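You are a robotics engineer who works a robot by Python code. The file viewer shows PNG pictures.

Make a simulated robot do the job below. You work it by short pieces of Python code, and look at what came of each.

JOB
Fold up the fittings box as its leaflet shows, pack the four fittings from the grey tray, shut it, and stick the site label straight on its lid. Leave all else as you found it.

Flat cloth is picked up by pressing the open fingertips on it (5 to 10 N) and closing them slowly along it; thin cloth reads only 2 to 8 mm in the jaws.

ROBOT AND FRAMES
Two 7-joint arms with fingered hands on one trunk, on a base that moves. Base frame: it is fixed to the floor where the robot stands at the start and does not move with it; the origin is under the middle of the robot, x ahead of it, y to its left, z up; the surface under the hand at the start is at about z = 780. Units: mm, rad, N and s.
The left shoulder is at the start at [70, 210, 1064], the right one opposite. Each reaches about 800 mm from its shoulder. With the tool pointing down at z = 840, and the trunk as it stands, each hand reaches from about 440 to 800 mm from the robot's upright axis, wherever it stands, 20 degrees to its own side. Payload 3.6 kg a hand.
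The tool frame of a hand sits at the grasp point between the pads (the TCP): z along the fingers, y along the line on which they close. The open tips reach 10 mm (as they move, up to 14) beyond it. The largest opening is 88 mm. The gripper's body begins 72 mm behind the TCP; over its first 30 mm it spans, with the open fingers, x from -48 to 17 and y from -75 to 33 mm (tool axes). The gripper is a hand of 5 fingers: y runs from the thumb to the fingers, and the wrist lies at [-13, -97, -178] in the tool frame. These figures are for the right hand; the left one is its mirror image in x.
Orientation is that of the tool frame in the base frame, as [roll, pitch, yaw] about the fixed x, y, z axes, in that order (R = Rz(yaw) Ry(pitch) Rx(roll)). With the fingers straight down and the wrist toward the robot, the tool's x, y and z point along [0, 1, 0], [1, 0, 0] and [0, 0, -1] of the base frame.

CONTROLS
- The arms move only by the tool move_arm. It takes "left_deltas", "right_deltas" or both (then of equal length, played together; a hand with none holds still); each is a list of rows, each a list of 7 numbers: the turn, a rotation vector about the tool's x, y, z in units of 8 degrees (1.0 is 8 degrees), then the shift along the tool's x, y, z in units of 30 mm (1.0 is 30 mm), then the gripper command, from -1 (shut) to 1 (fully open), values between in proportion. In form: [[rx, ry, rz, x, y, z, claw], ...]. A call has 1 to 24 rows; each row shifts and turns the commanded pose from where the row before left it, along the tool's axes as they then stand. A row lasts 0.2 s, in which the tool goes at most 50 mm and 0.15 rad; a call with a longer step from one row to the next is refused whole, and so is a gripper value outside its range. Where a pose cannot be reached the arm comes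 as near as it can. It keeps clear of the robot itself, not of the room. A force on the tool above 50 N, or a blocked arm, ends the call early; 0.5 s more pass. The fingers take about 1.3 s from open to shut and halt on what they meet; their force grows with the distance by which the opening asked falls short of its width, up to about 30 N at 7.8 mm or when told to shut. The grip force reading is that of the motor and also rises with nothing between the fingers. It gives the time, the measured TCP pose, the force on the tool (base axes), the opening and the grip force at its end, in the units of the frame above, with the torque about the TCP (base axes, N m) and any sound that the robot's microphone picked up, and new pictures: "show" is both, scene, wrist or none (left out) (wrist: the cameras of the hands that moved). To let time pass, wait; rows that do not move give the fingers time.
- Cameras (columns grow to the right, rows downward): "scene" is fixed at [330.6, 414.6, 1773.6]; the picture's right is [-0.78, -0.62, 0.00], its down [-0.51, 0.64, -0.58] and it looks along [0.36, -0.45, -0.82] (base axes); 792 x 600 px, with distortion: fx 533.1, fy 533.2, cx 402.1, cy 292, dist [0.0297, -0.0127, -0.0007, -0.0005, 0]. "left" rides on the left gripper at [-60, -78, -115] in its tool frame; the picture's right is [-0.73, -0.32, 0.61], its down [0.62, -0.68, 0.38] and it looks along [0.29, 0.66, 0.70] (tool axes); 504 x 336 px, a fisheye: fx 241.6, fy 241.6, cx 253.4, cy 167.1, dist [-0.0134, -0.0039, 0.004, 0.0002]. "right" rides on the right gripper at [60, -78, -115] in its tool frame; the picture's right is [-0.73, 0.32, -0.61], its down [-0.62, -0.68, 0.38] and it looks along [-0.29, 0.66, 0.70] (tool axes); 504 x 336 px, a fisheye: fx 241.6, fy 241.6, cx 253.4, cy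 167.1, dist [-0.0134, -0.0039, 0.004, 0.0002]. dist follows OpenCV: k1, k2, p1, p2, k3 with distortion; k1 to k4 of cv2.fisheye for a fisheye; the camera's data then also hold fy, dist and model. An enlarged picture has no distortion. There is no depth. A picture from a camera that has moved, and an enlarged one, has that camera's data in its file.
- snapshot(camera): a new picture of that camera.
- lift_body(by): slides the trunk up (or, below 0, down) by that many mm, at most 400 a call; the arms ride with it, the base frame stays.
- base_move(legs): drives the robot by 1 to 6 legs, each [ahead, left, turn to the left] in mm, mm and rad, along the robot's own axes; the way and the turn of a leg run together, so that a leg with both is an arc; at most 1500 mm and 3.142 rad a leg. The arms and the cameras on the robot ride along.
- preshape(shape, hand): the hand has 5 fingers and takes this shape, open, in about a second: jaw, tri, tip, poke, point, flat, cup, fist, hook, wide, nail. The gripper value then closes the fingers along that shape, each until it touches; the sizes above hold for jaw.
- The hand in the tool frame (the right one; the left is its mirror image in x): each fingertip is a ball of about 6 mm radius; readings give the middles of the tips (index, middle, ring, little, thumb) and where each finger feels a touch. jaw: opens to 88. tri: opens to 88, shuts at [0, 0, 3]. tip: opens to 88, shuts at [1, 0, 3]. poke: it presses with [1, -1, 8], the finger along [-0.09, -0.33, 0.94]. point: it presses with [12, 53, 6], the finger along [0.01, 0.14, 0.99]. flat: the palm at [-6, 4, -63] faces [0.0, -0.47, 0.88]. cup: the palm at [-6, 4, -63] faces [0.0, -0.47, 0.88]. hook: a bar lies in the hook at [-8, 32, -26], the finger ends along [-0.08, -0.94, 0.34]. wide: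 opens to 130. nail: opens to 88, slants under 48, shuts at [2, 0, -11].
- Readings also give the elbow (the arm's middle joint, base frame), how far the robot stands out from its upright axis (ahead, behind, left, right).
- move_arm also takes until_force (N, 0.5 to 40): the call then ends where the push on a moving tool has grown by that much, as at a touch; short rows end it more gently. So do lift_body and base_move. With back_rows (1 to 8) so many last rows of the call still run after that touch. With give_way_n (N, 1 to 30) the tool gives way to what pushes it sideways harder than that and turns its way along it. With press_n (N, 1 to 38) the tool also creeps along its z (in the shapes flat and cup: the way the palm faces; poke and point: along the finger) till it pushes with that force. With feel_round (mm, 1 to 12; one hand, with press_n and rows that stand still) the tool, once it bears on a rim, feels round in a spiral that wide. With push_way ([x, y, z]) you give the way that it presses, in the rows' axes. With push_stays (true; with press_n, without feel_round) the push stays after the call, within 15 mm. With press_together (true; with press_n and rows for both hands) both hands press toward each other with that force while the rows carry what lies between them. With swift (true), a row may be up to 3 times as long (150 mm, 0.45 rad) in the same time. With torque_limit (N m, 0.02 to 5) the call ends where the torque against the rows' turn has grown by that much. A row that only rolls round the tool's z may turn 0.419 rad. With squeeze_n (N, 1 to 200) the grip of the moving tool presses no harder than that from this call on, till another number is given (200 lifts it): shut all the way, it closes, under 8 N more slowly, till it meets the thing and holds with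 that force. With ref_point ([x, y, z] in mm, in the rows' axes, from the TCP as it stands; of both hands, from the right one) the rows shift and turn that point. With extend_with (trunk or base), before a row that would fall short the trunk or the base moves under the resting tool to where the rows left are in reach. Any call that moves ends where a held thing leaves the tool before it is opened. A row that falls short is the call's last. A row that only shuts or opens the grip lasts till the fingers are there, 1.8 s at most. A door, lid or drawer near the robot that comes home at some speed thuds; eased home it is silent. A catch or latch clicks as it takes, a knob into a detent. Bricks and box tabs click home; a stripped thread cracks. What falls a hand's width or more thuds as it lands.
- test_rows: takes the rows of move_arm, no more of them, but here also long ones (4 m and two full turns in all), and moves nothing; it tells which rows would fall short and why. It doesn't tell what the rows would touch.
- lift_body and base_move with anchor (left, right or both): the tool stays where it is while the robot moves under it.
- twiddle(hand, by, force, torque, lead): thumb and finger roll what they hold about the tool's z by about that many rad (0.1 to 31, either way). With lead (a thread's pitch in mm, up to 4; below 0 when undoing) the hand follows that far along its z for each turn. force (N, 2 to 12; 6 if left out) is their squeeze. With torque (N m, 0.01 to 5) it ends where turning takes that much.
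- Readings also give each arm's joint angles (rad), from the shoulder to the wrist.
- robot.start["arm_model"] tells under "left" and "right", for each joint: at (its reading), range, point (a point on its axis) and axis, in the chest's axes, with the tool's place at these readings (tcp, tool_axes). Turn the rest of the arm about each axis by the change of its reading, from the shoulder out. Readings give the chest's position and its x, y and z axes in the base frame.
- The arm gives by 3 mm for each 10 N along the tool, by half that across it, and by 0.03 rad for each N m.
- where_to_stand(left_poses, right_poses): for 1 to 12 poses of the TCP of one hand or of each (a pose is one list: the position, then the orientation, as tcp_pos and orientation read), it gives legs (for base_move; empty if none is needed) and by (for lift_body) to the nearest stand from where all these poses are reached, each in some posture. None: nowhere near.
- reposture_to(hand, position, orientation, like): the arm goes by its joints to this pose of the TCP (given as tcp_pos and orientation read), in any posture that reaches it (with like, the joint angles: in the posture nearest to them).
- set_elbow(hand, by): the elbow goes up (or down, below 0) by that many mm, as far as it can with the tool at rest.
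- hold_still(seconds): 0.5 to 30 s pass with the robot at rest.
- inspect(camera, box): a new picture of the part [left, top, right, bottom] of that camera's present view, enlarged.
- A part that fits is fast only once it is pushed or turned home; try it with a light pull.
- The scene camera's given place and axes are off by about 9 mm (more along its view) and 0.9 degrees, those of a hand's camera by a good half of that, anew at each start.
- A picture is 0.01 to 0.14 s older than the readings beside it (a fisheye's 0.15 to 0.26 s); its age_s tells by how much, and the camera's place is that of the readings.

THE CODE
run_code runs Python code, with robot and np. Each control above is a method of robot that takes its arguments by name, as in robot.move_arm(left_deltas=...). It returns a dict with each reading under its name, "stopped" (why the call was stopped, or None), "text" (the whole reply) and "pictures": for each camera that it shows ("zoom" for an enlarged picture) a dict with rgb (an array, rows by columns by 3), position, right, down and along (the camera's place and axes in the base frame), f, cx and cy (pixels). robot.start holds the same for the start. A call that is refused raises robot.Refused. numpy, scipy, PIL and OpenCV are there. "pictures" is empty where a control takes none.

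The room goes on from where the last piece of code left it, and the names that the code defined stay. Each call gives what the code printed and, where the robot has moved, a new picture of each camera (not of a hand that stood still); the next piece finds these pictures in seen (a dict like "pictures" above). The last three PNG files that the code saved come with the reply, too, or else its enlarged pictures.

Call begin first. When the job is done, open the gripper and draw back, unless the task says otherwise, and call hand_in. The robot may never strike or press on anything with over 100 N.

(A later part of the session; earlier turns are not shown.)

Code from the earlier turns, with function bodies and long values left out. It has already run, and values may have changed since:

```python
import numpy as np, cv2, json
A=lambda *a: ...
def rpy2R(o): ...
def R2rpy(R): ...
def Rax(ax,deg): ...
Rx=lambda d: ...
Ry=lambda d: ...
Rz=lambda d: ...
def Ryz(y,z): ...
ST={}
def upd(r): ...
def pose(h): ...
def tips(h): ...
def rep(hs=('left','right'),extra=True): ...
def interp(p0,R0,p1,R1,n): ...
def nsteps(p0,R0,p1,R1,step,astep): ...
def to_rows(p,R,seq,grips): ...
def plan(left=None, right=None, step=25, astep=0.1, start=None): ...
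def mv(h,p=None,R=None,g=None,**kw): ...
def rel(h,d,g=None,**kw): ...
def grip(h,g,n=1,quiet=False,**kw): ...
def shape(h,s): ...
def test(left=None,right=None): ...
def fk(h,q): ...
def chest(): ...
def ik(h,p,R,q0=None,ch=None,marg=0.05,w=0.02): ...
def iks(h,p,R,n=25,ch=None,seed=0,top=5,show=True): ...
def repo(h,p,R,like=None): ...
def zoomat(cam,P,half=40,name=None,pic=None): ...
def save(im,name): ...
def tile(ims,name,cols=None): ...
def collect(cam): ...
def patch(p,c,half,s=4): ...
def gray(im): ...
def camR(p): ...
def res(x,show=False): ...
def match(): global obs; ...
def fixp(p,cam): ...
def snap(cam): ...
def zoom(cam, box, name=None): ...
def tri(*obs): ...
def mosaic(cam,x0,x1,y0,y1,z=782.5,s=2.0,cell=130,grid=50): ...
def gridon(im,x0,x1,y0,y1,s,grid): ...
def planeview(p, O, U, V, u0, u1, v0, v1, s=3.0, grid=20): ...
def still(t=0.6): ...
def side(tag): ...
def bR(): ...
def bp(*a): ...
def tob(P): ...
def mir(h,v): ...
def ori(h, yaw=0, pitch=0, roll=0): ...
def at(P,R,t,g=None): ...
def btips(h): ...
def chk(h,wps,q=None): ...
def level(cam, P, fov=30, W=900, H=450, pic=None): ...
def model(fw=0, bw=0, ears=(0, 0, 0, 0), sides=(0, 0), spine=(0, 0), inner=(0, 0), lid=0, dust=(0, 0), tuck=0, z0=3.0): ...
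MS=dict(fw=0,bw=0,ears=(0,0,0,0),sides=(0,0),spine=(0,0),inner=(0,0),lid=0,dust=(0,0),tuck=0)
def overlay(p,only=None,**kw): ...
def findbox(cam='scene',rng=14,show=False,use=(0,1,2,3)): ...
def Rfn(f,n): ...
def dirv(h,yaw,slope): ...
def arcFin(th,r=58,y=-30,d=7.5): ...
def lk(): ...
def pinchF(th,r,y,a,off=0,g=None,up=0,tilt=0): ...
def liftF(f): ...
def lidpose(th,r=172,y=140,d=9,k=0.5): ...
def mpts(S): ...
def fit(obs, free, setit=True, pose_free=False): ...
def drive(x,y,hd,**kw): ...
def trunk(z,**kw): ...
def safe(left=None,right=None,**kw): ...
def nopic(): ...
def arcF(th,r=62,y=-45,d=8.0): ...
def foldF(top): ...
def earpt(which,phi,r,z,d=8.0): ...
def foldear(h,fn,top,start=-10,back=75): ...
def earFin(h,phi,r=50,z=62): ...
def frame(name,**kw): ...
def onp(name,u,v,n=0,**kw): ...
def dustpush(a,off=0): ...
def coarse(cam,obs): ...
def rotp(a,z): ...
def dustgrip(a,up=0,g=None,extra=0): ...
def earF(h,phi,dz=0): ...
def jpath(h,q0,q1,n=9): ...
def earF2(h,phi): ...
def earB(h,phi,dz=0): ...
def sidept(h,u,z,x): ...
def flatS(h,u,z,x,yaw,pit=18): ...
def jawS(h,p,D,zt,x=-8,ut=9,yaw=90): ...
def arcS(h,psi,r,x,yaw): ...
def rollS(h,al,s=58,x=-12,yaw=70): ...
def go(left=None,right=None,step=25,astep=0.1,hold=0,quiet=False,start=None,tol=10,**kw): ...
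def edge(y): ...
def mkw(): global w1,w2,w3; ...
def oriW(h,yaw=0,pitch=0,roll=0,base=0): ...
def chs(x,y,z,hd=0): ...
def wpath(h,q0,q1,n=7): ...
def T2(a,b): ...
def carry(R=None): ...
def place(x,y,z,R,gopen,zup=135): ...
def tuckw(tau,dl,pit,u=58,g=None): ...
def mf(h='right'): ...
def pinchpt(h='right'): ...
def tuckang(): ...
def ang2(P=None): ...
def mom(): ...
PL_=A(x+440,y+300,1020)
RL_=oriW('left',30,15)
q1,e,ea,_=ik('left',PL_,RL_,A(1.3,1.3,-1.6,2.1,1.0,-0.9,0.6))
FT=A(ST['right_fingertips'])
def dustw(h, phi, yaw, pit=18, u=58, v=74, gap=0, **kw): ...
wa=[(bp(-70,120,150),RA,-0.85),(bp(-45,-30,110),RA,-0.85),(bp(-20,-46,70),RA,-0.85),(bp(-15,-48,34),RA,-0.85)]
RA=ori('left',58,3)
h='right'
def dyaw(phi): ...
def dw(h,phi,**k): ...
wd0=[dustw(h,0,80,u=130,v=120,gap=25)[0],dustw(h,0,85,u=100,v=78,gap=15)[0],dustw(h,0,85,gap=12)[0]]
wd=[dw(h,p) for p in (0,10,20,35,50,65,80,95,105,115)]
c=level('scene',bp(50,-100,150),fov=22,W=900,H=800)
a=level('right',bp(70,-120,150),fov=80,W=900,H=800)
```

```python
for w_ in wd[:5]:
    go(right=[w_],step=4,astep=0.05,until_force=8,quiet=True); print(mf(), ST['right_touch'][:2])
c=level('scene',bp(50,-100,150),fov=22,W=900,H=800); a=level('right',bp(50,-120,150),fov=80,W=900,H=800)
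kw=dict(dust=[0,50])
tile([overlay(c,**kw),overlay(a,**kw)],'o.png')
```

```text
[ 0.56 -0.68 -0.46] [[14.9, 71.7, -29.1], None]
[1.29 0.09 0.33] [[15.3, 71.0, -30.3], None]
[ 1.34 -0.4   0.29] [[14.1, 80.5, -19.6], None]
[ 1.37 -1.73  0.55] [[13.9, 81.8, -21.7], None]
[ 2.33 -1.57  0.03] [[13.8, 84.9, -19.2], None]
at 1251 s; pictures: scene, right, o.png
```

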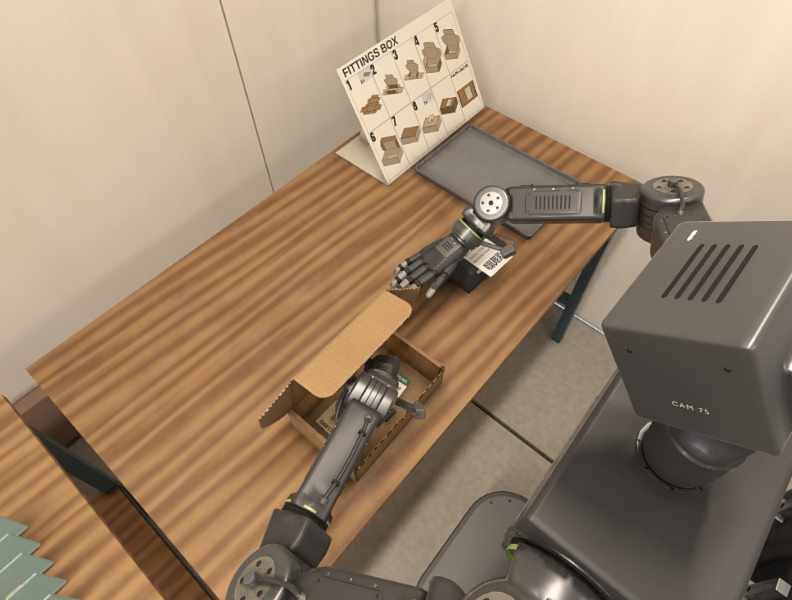

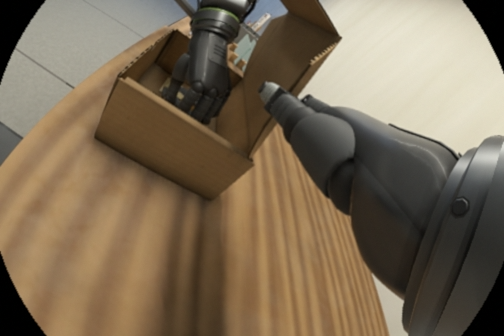

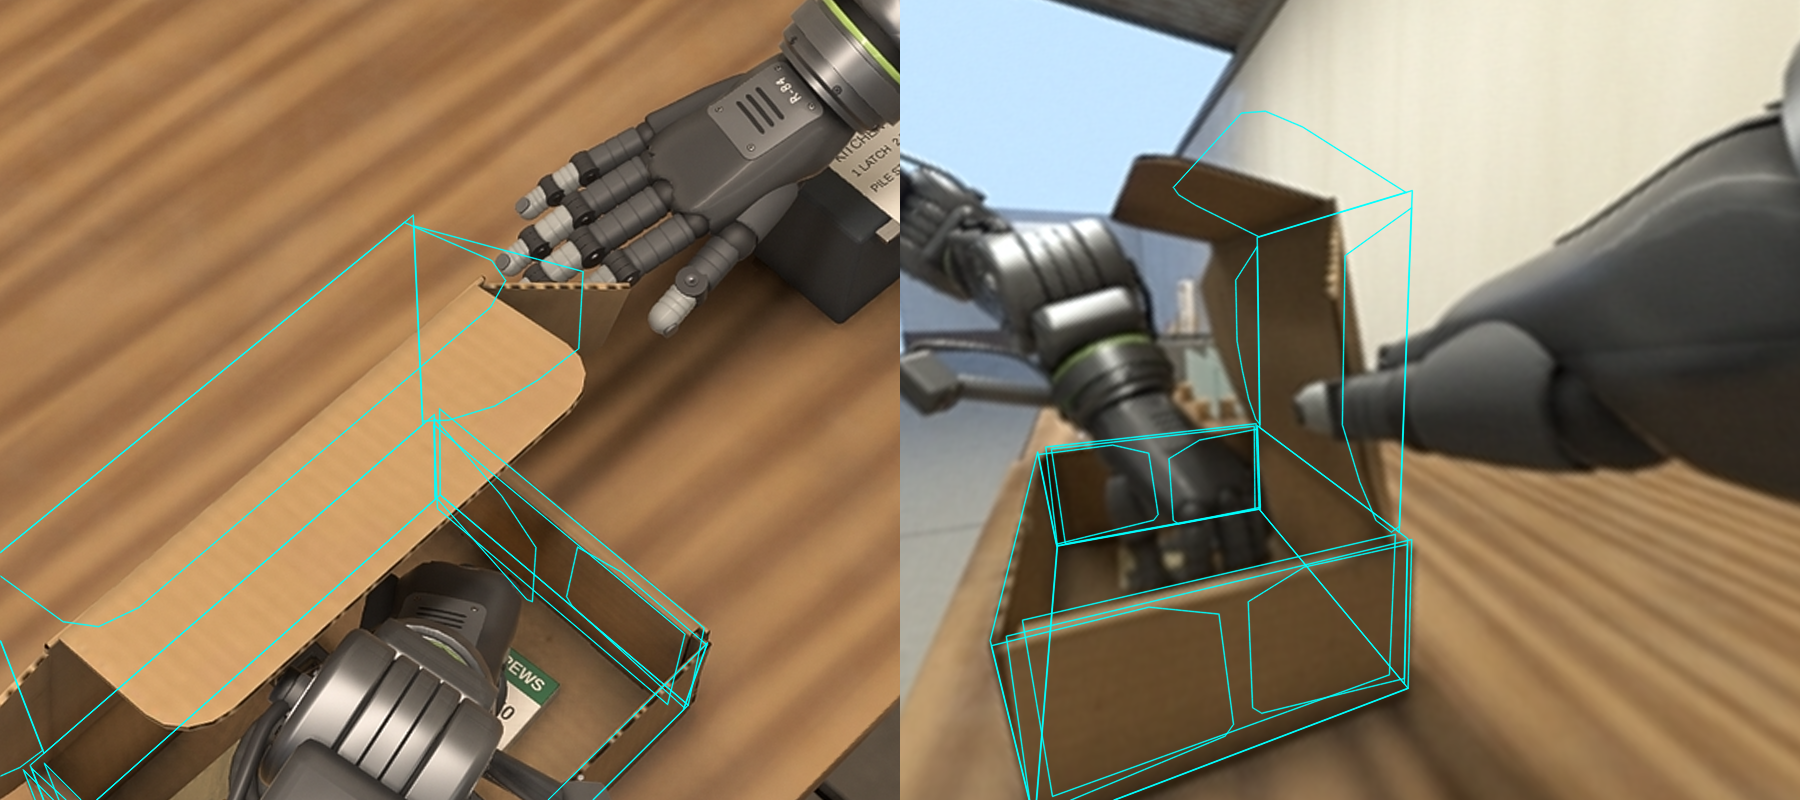

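```python
for p in (60,70,80,90):
    go(right=[dw(h,p,lid=2)],step=4,astep=0.05,until_force=8,quiet=True); print(p,mf(), ST['right_touch'][:3])
c=level('scene',bp(50,-100,150),fov=22,W=900,H=800); a=level('right',bp(50,-110,150),fov=80,W=900,H=800)
kw=dict(dust=[0,90],lid=2)
tile([overlay(c,**kw),overlay(a,**kw)],'o.png')
```

```text
60 [ 2.22 -1.08 -0.3 ] [[14.3, 87.2, -21.1], None, None]
70 [ 1.26 -1.58  0.79] [[14.2, 88.8, -22.5], None, None]
80 [ 1.35 -2.2   0.62] [[13.3, 86.0, -19.6], None, None]
90 [ 0.35 -1.97  0.48] [[13.9, 87.3, -18.4], None, None]
at 1259 s; pictures: scene, right, o.png
```

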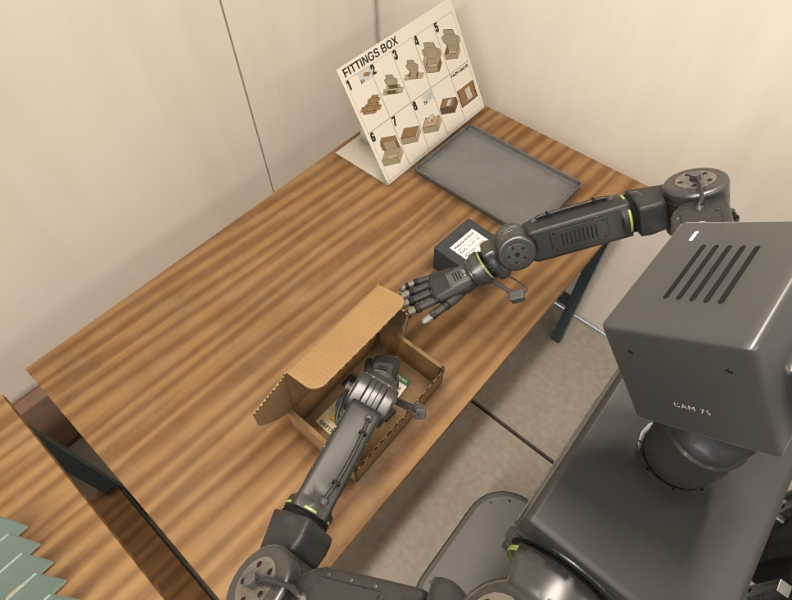

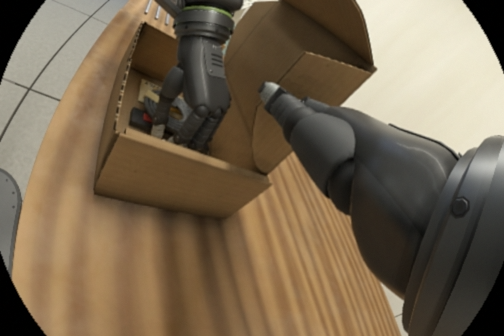

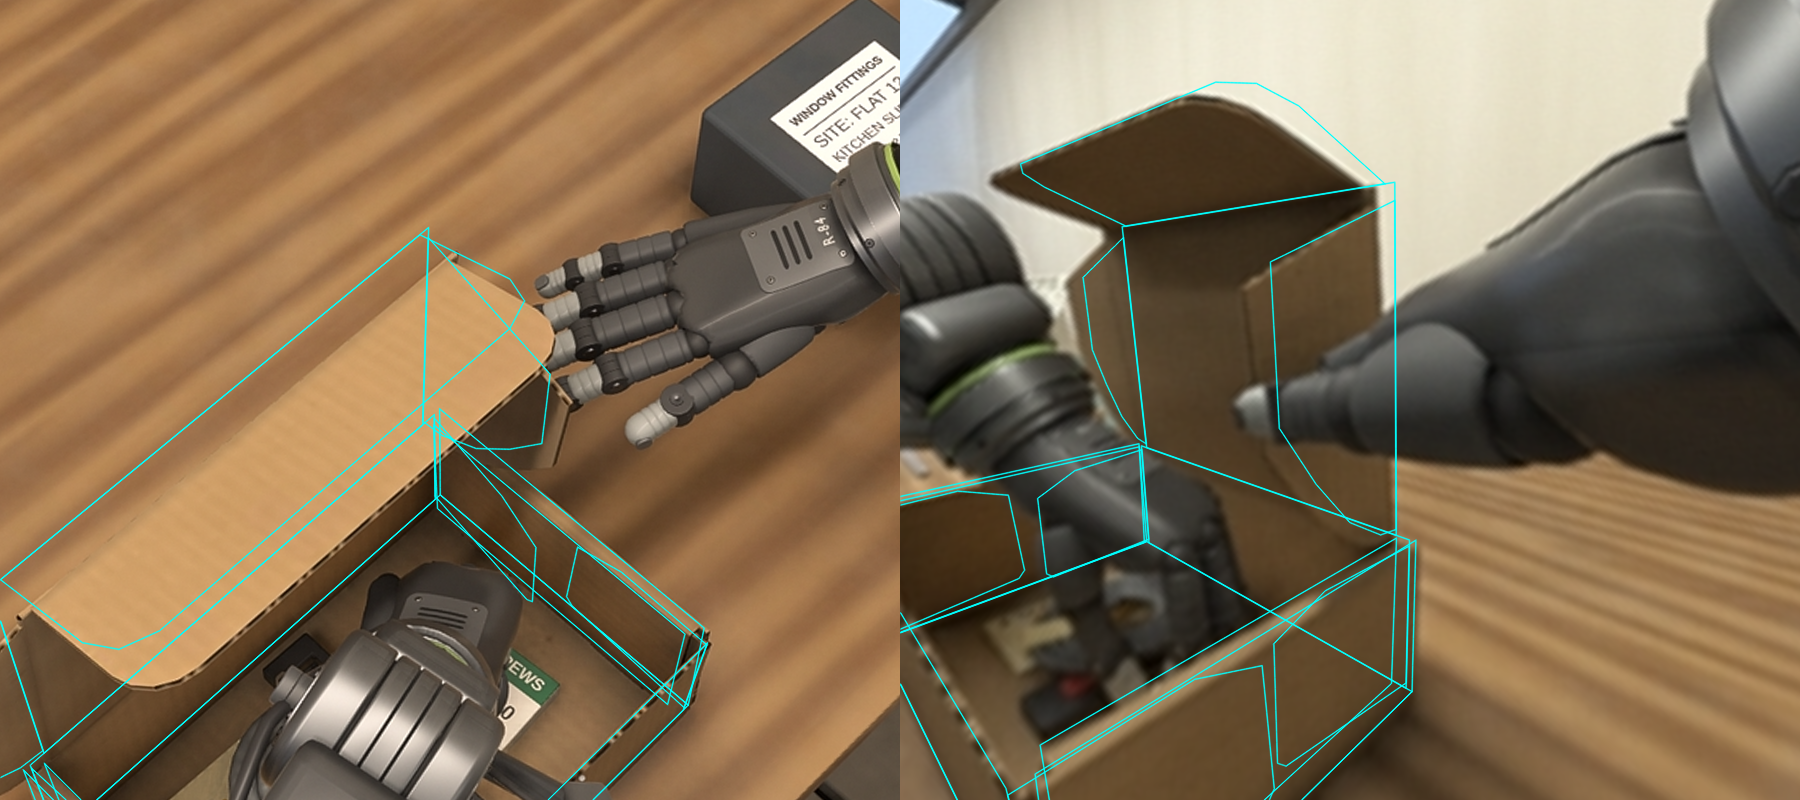

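```python
for p in (100,108,115):
    go(right=[dw(h,p,lid=3)],step=4,astep=0.05,until_force=8,quiet=True); print(p,mf(), ST['right_touch'][:3])
c0=level('scene',bp(50,-100,150),fov=22,W=900,H=800)
go(right=[dw(h,100,lid=3),dw(h,85,lid=3),dw(h,75,lid=3,gap=25)],step=5,quiet=True)
still(1.5)
c=level('scene',bp(50,-100,150),fov=22,W=900,H=800); a=level('right',bp(50,-110,150),fov=80,W=900,H=800)
kw=dict(dust=[0,90],lid=0)
tile([overlay(c0,dust=[0,115],lid=3),overlay(c,**kw),overlay(a,**kw)],'o.png')
```

```text
100 [-0.24 -1.95  0.26] [None, [-6.9, 96.0, -15.5], None]
108 [-0.46 -2.03  0.29] [None, [-5.5, 95.3, -15.0], None]
115 [-0.48 -1.96  0.16] [None, [-4.8, 95.0, -16.4], None]
at 1271 s; pictures: scene, right
```

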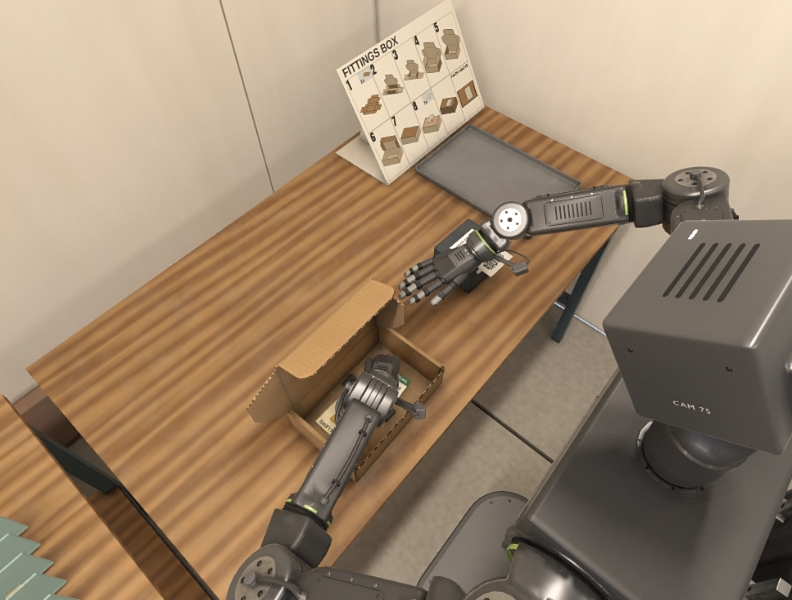

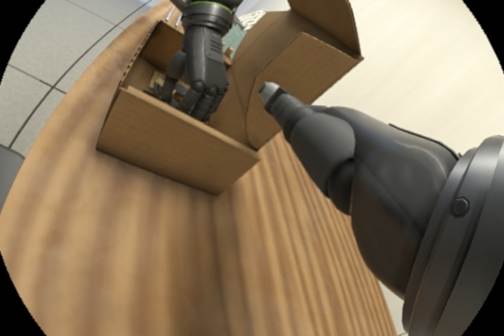

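```python
tile([overlay(c,**kw),overlay(a,**kw)],'o.png'); save(overlay(c0,dust=[0,115],lid=3),'p.png')
```

```text
at 1271 s; pictures: o.png, p.png
```

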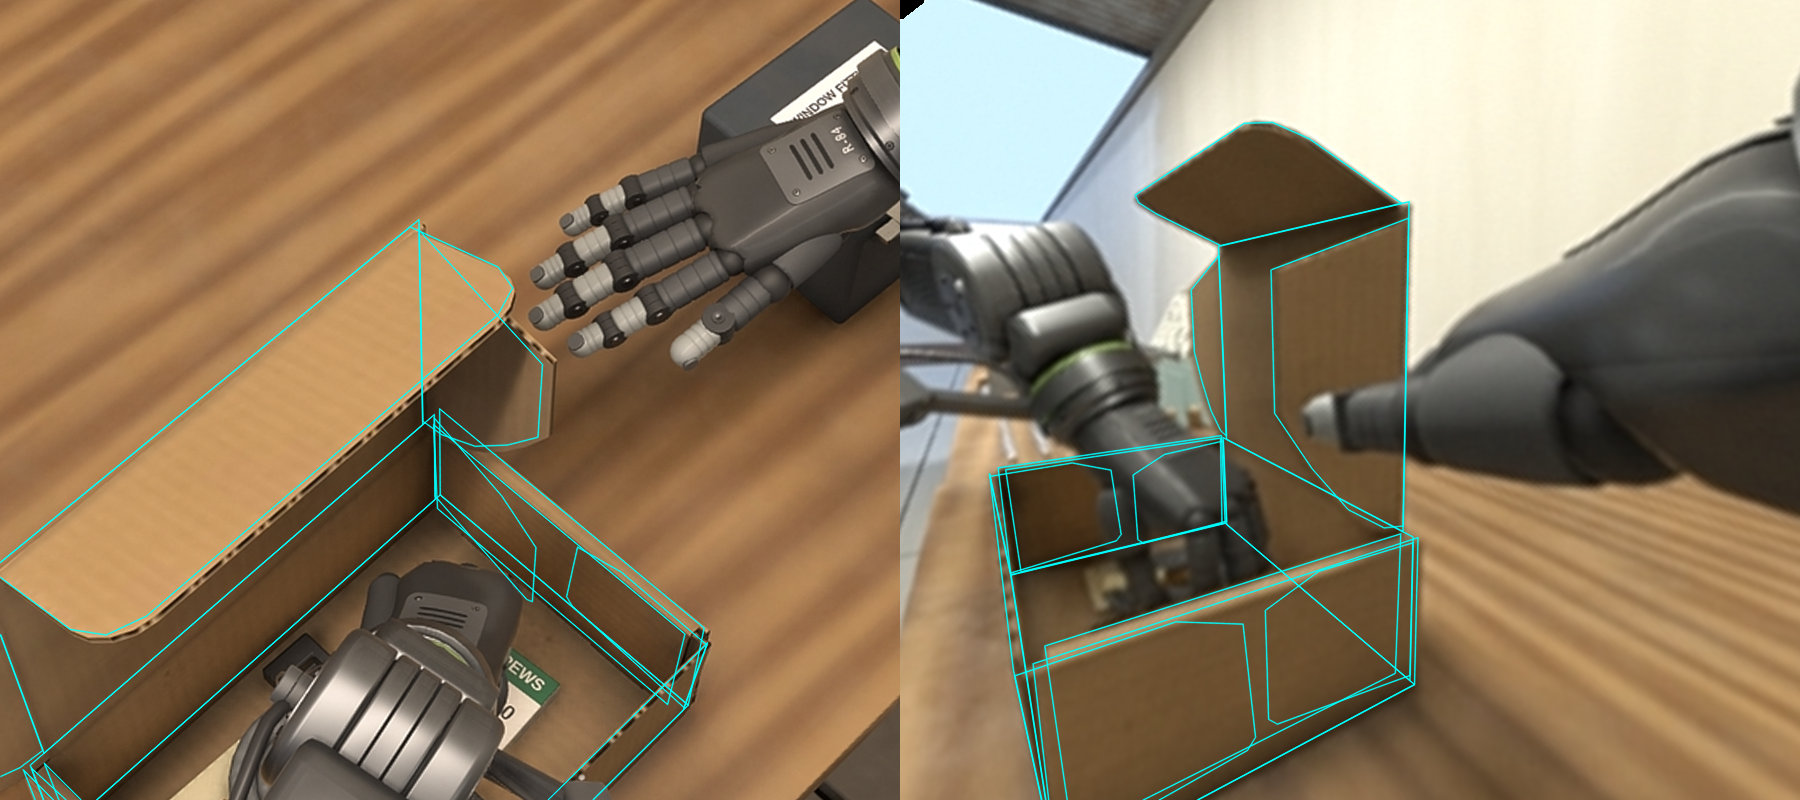

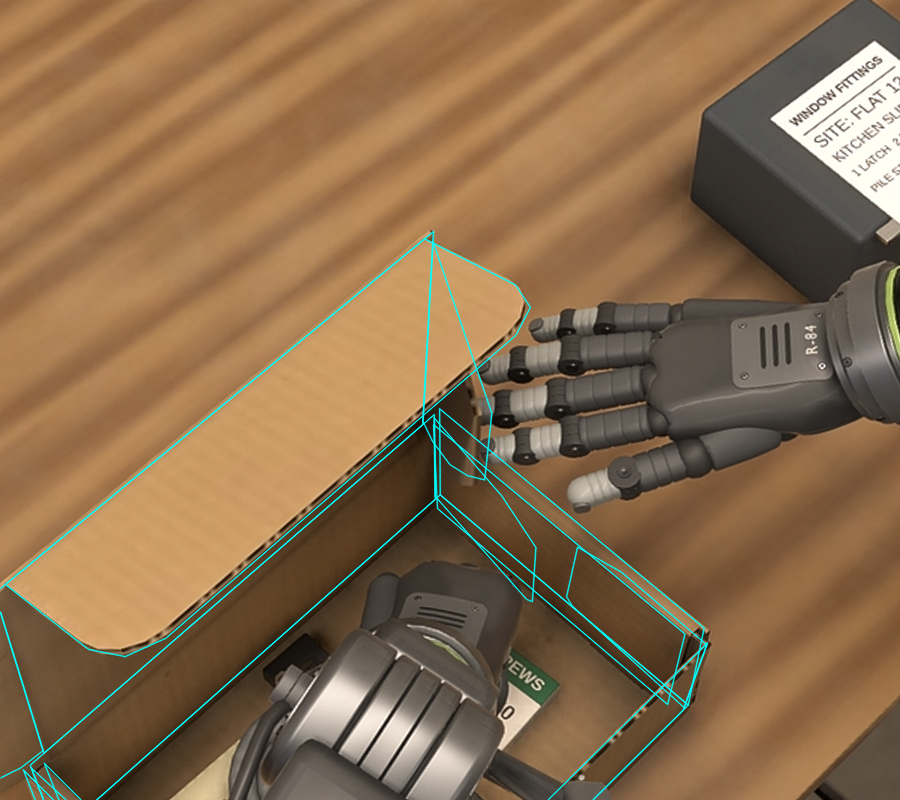

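```python
MS['dust']=[0,86]; MS['lid']=0
fit([(c,556,361,'dR',5),(c,551,436,'dR',4),(c,423,226,'lid',1)],['lid','dust1'])
go(right=[dw(h,85,lid=3),dw(h,100,lid=3),dw(h,112,lid=3),dw(h,122,lid=3)],step=5,until_force=8,quiet=True); print(mf())
go(right=[dw(h,105,lid=3),dw(h,88,lid=3),dw(h,75,lid=3,gap=30)],step=5,quiet=True)
still(3)
c=level('scene',bp(50,-100,150),fov=14,W=900,H=900); l=level('left',bp(50,-110,130),fov=60,W=900,H=900)
kw=dict(dust=[0,90],lid=0)
tile([overlay(c,**kw),overlay(l,**kw)],'o.png')
```

```text
{'lid': 1.4, 'dust1': 85.4} res [0.6 1.6 1.1]
[-0.44 -2.15 -0.62]
at 1284 s; pictures: scene, right, o.png
```

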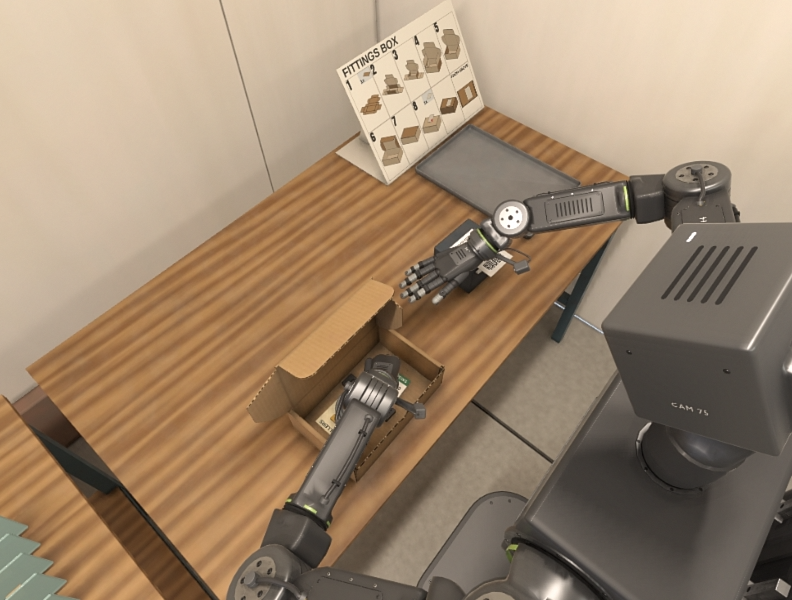

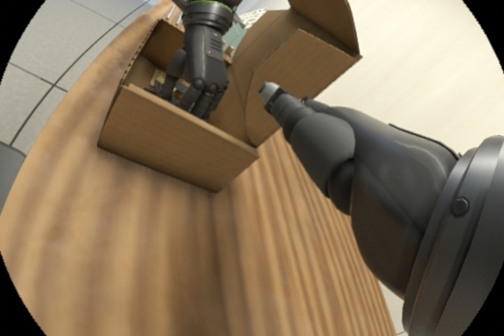

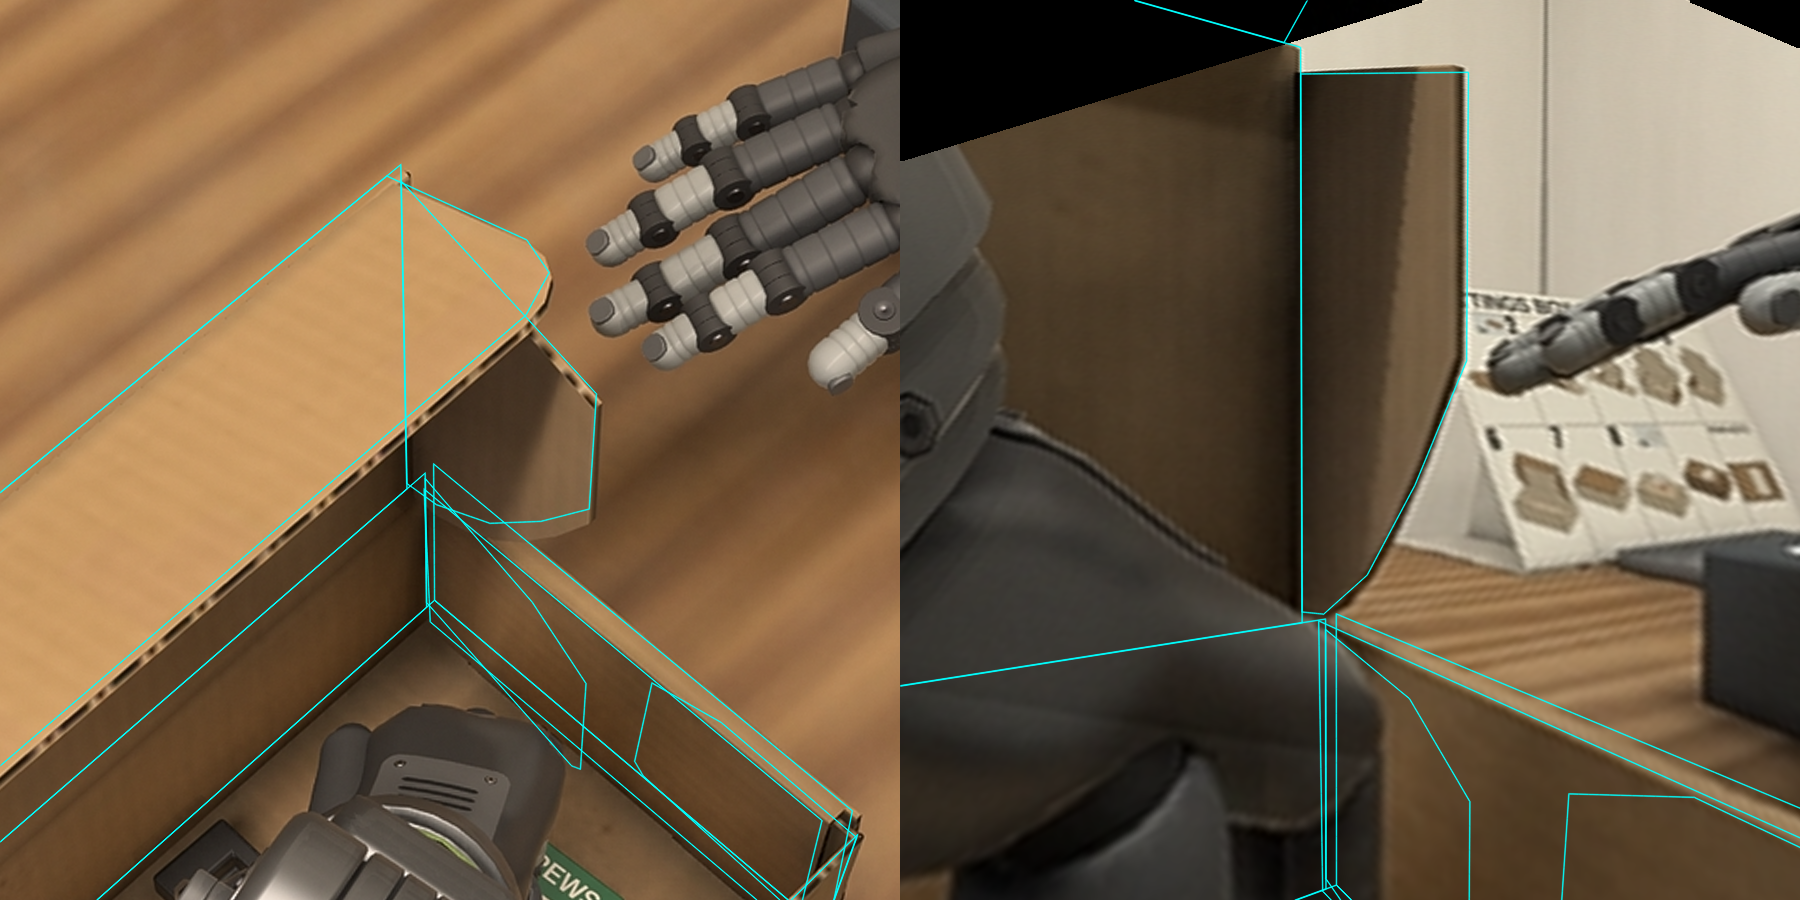

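```python
go(right=[dw(h,88,lid=3),dw(h,100,lid=3),dw(h,112,lid=3),dw(h,125,lid=3)],step=5,until_force=8,quiet=True); print(mf())
go(right=[dw(h,105,lid=3),dw(h,88,lid=3),dw(h,75,lid=3,gap=40)],step=5,quiet=True)
MS['dust']=[0,93]; MS['lid']=1
P,R=pose('right'); go(right=[(P+A(-30,-40,30),R)],quiet=True)
shape('right','jaw'); grip('right',-0.85,n=1,quiet=True)
# left hand out
P,R=pose('left')
go(left=[(P+A(0,0,20),R),(bp(-25,-44,75),R),(bp(-50,-20,115),ori('left',58,8))],step=10,until_force=4,quiet=True)
safe(left=[(bp(-70,150,150),ori('left',58,10)),(bp(-20,300,150),ori('left',65,18))],quiet=True)
shape('left','flat')
still(0.6)
c=level('scene',bp(20,0,150),fov=32,W=900,H=900); l=level('left',bp(20,0,150),fov=70,W=900,H=900)
tile([overlay(c),overlay(l)],'o.png')
RA=ori('right',50,5)
wa=[(bp(-70,-130,150),ori('right',50,10),-0.85),(bp(-45,-45,112),RA,-0.85),(bp(-18,-46,70),RA,-0.85),(bp(-14,-50,34),RA,-0.85)]
chk('right',wa)
```

```text
[-0.87 -1.34 -0.47]
[0.71, 1.21, -1.1, 2.42, 0.83, -0.77, 0.41] err 0.1 0.0 marg 0.09 elb [ 360. -353. 1107.] wr [ 504.  -99. 1088.]
[0.77, 0.8, -1.2, 2.23, 0.67, -1.04, 0.49] err 0.0 0.0 marg 0.28 elb [ 435. -276. 1039.] wr [ 539.   -4. 1061.]
[0.74, 0.76, -1.23, 2.06, 0.67, -0.91, 0.41] err 0.0 0.0 marg 0.45 elb [ 435. -266. 1028.] wr [ 566.   -5. 1019.]
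[0.7, 0.74, -1.26, 1.97, 0.63, -0.82, 0.38] err 0.0 0.0 marg 0.55 elb [ 428. -263. 1017.] wr [570.  -9. 983.]
at 1310 s; pictures: scene, right, left, o.png
```

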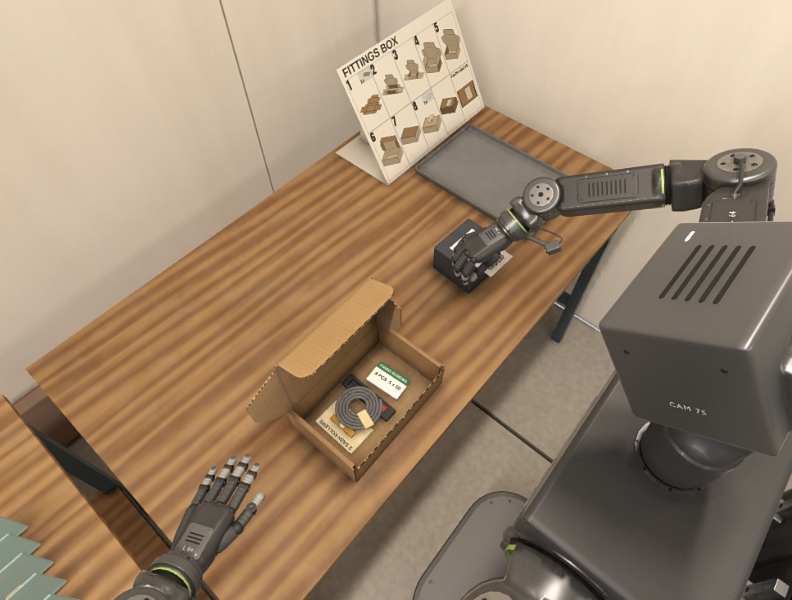

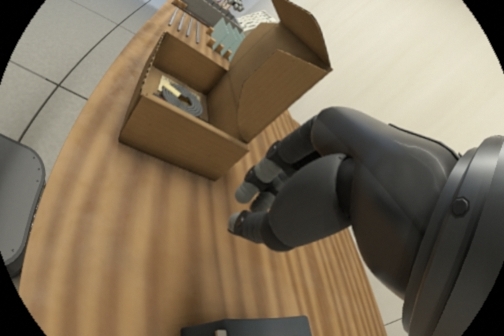

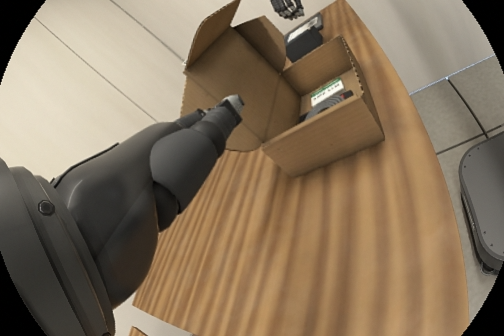

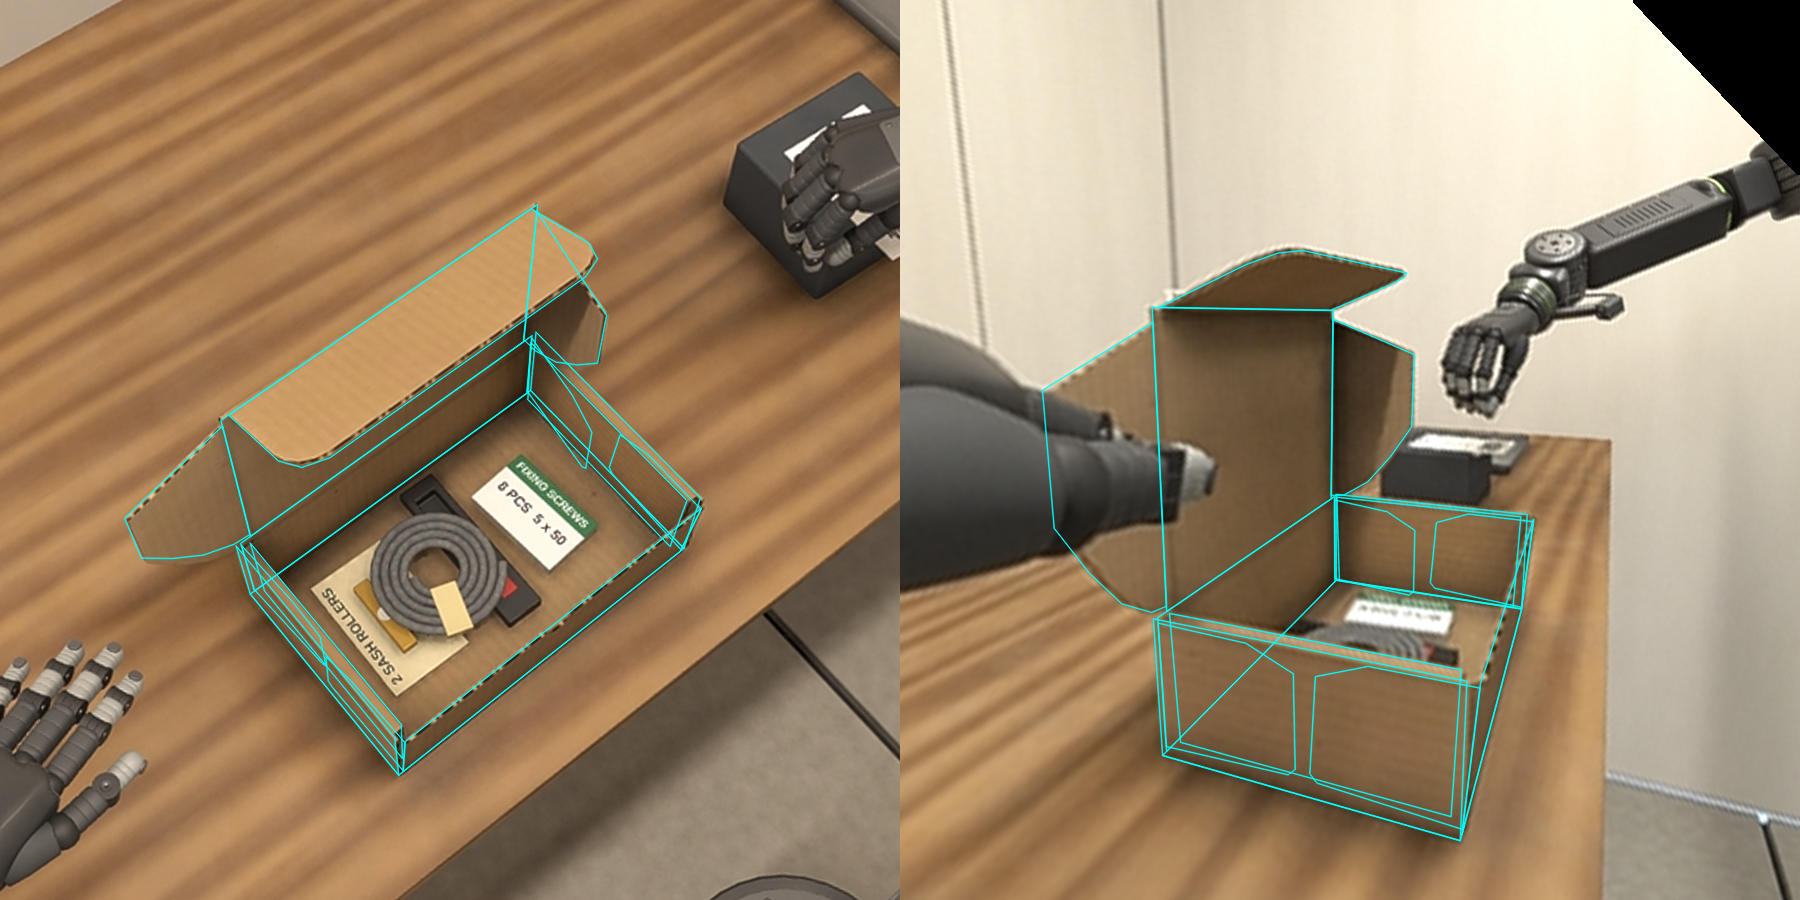

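```python
RA=ori('right',22,0)
wa=[(bp(-50,-140,150),ori('right',35,5),-0.85),(bp(-40,-55,115),RA,-0.85),(bp(-10,-52,70),RA,-0.85),(bp(-5,-52,34),RA,-0.85)]
h='left'
wd0=[dustw(h,0,80,u=130,v=90,gap=25)[0],dustw(h,0,85,u=100,v=78,gap=15)[0],dustw(h,0,85,gap=12)[0]]
chk('right',wa); chk('left',wd0)
safe(right=wa,step=12,until_force=3)
go(right=[(bp(-5,-52,22),RA,-0.85)],step=2,until_force=3,quiet=True)
grip('right',-0.85,n=7,press_n=18,push_stays=True)
print(btips('right'))
safe(left=wd0,step=12)
still(0.5)
c=level('scene',bp(50,60,150),fov=28,W=900,H=800); a=level('left',bp(70,120,150),fov=80,W=900,H=800)
tile([overlay(c),overlay(a)],'o.png')
```

```text
[0.74, 1.12, -1.08, 2.42, 0.69, -1.04, 0.7] err 0.1 0.0 marg 0.09 elb [ 380. -341. 1093.] wr [ 512.  -79. 1099.]
[1.0, 0.72, -1.45, 2.27, 0.49, -1.36, 1.17] err 0.0 0.0 marg 0.05 elb [ 476. -257. 1067.] wr [ 522.   32. 1073.]
[0.95, 0.68, -1.49, 2.08, 0.43, -1.22, 1.13] err 0.0 0.0 marg 0.19 elb [ 476. -246. 1053.] wr [ 552.   35. 1028.]
[0.9, 0.66, -1.52, 1.99, 0.36, -1.14, 1.13] err 0.0 0.0 marg 0.28 elb [ 470. -240. 1040.] wr [557.  35. 992.]
[1.13, 0.9, -1.29, 0.92, 2.39, -1.31, -1.66] err 0.1 0.0 marg 0.11 elb [ 463.  567. 1116.] wr [ 747.  594. 1048.]
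[1.12, 0.85, -1.31, 0.93, 2.37, -1.32, -1.68] err 0.0 0.0 marg 0.1 elb [ 473.  555. 1109.] wr [ 756.  564. 1035.]
[1.11, 0.85, -1.32, 1.07, 2.35, -1.2, -1.6] err 0.0 0.0 marg 0.22 elb [ 471.  555. 1105.] wr [ 752.  522. 1031.]
R p[640.2, 83.7, 815.2] o[-3.141, -0.01, 1.949] F[0.7, -0.2, 0.1] w6.7 gf0.0
  > right joints allow a turn about the tool's z of: [0.349, -0.873]
R p[643.4, 83.0, 804.6] o[-3.141, -0.001, 1.951] F[-2.2, -2.1, 18.9] w6.5 gf0.1
  > left_mean force: [0.19, 0.14, 0.15]
  > right_mean force: [-1.44, -1.44, 15.71]
  > right_still pressing with: 18
  > right_touch: [[9.0, 10.0, 10.9], -, -, -, [2.8, -12.2, 9.7]]
  > right joints allow a turn about the tool's z of: [0.349, -0.873]
[[  3.  -43.6  21.5]
 [  7.8 -56.8  22. ]
 [ 12.8 -69.7  24.4]
 [ 20.3 -80.7  34.8]
 [-13.3 -55.   21.4]]
L p[751.2, 377.0, 892.8] o[2.824, 0.004, 0.079] F[0.3, 0.4, 0.4] w0.0 gf0.1
  > right_still pressing with: 18
  > right_touch: [[9.1, 8.0, 9.0], [-5.4, 7.0, 9.0], -, -, [3.3, -12.3, 8.9]]
  > left joints allow a turn about the tool's z of: [0.349, -0.873]
at 1334 s; pictures: scene, right, left, o.png
```

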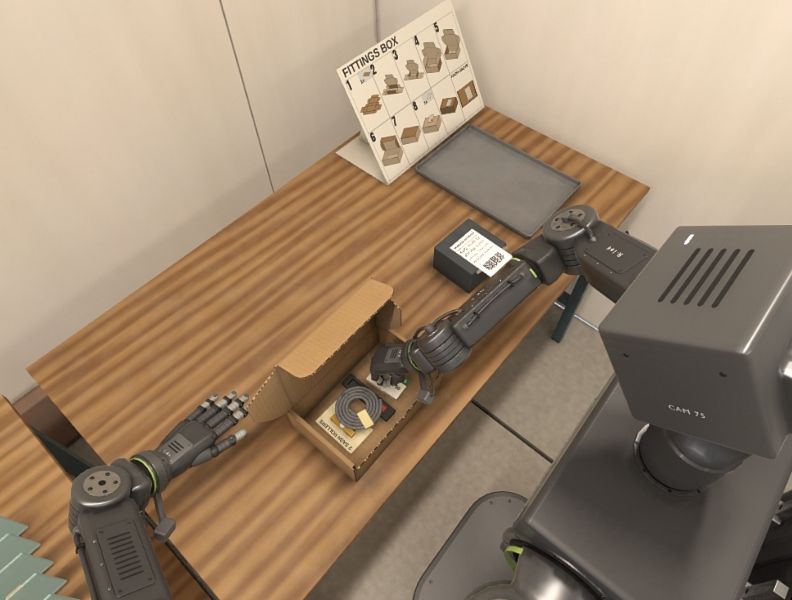

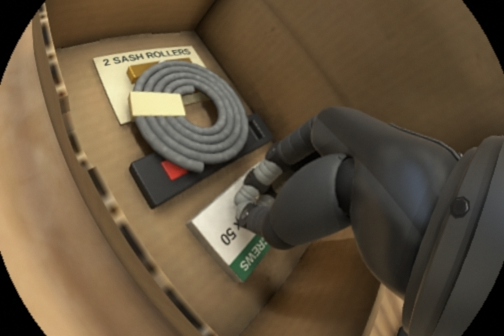

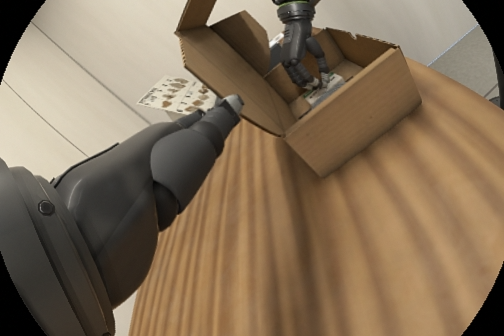

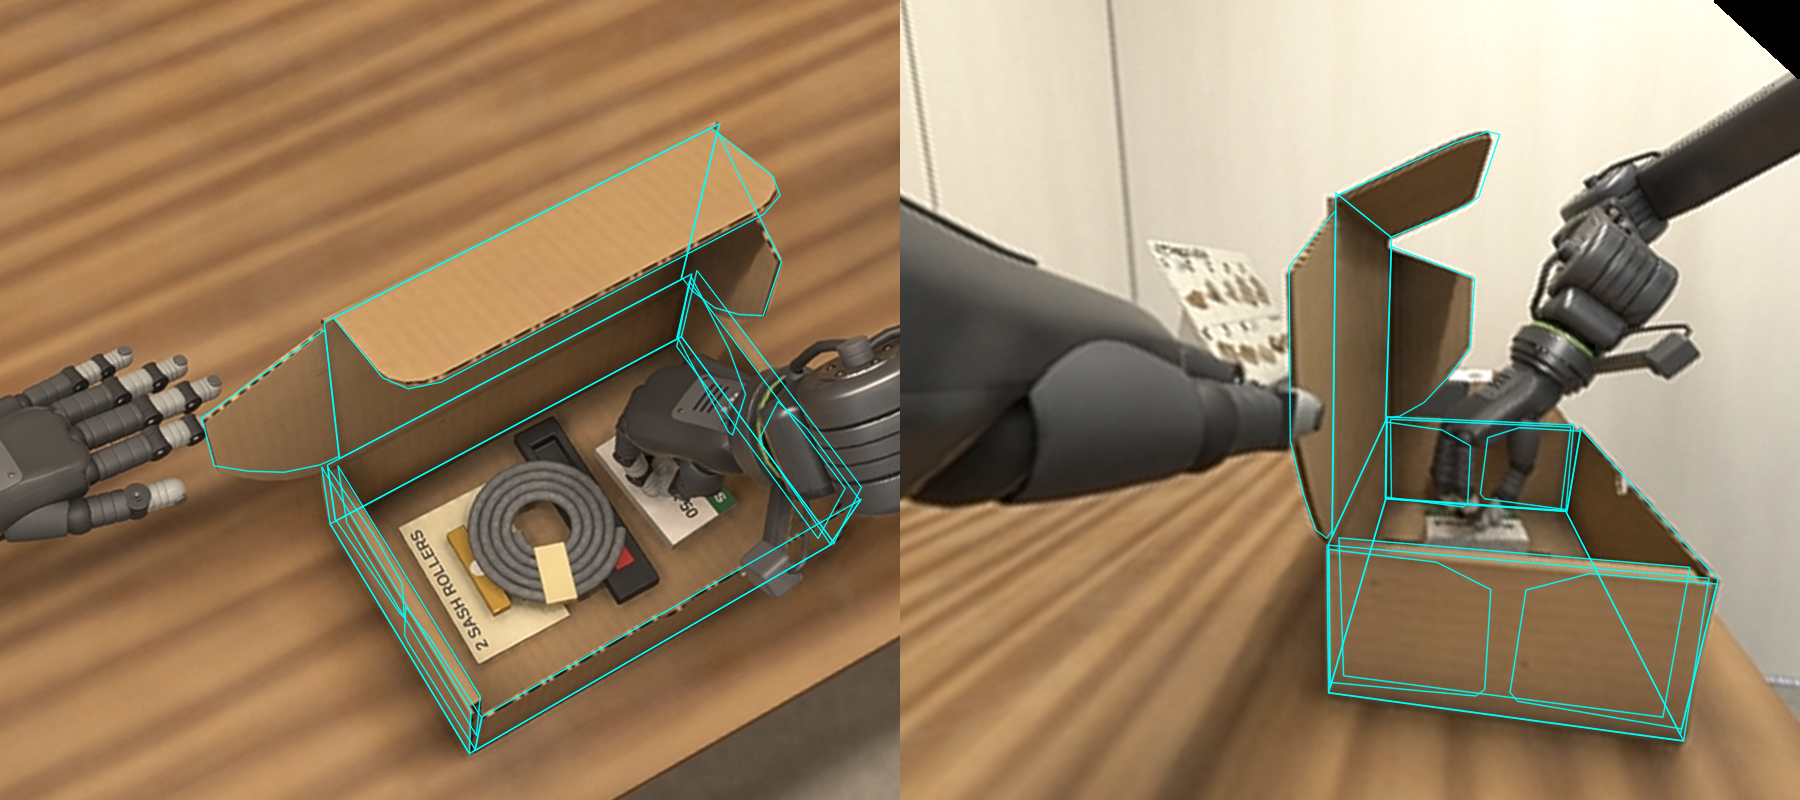

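```python
for p in (0,10,20,35,50,60,70,80,90,100,110,121):
    go(left=[dw(h,p,lid=1 if p<55 else 3)],step=4,astep=0.05,until_force=8,quiet=True); F=mf('left'); print(p,F)
    if np.linalg.norm(F)>6: break
c0=level('scene',bp(50,100,150),fov=18,W=900,H=800)
go(left=[dw(h,105,lid=3),dw(h,88,lid=3),dw(h,75,lid=3,gap=35)],step=5,quiet=True)
still(3)
c=level('scene',bp(50,100,150),fov=14,W=900,H=900); a=level('right',bp(50,110,130),fov=60,W=900,H=900)
kw=dict(dust=[90,93],lid=1)
tile([overlay(c,**kw),overlay(a,**kw)],'o.png')
```

```text
0 [ 0.08  0.25 -0.08]
10 [0.44 0.48 0.39]
20 [ 0.68  0.47 -0.47]
35 [ 1.45  1.   -0.17]
50 [1.58 1.89 0.52]
60 [2.24 2.46 1.78]
70 [2.55 3.64 0.76]
80 [ 1.27  2.02 -0.15]
90 [-0.07  1.58  0.52]
100 [ 0.01  1.35 -0.38]
110 [-0.7   1.91  0.7 ]
121 [-0.77  2.17 -0.5 ]
at 1368 s; pictures: scene, left, o.png
```

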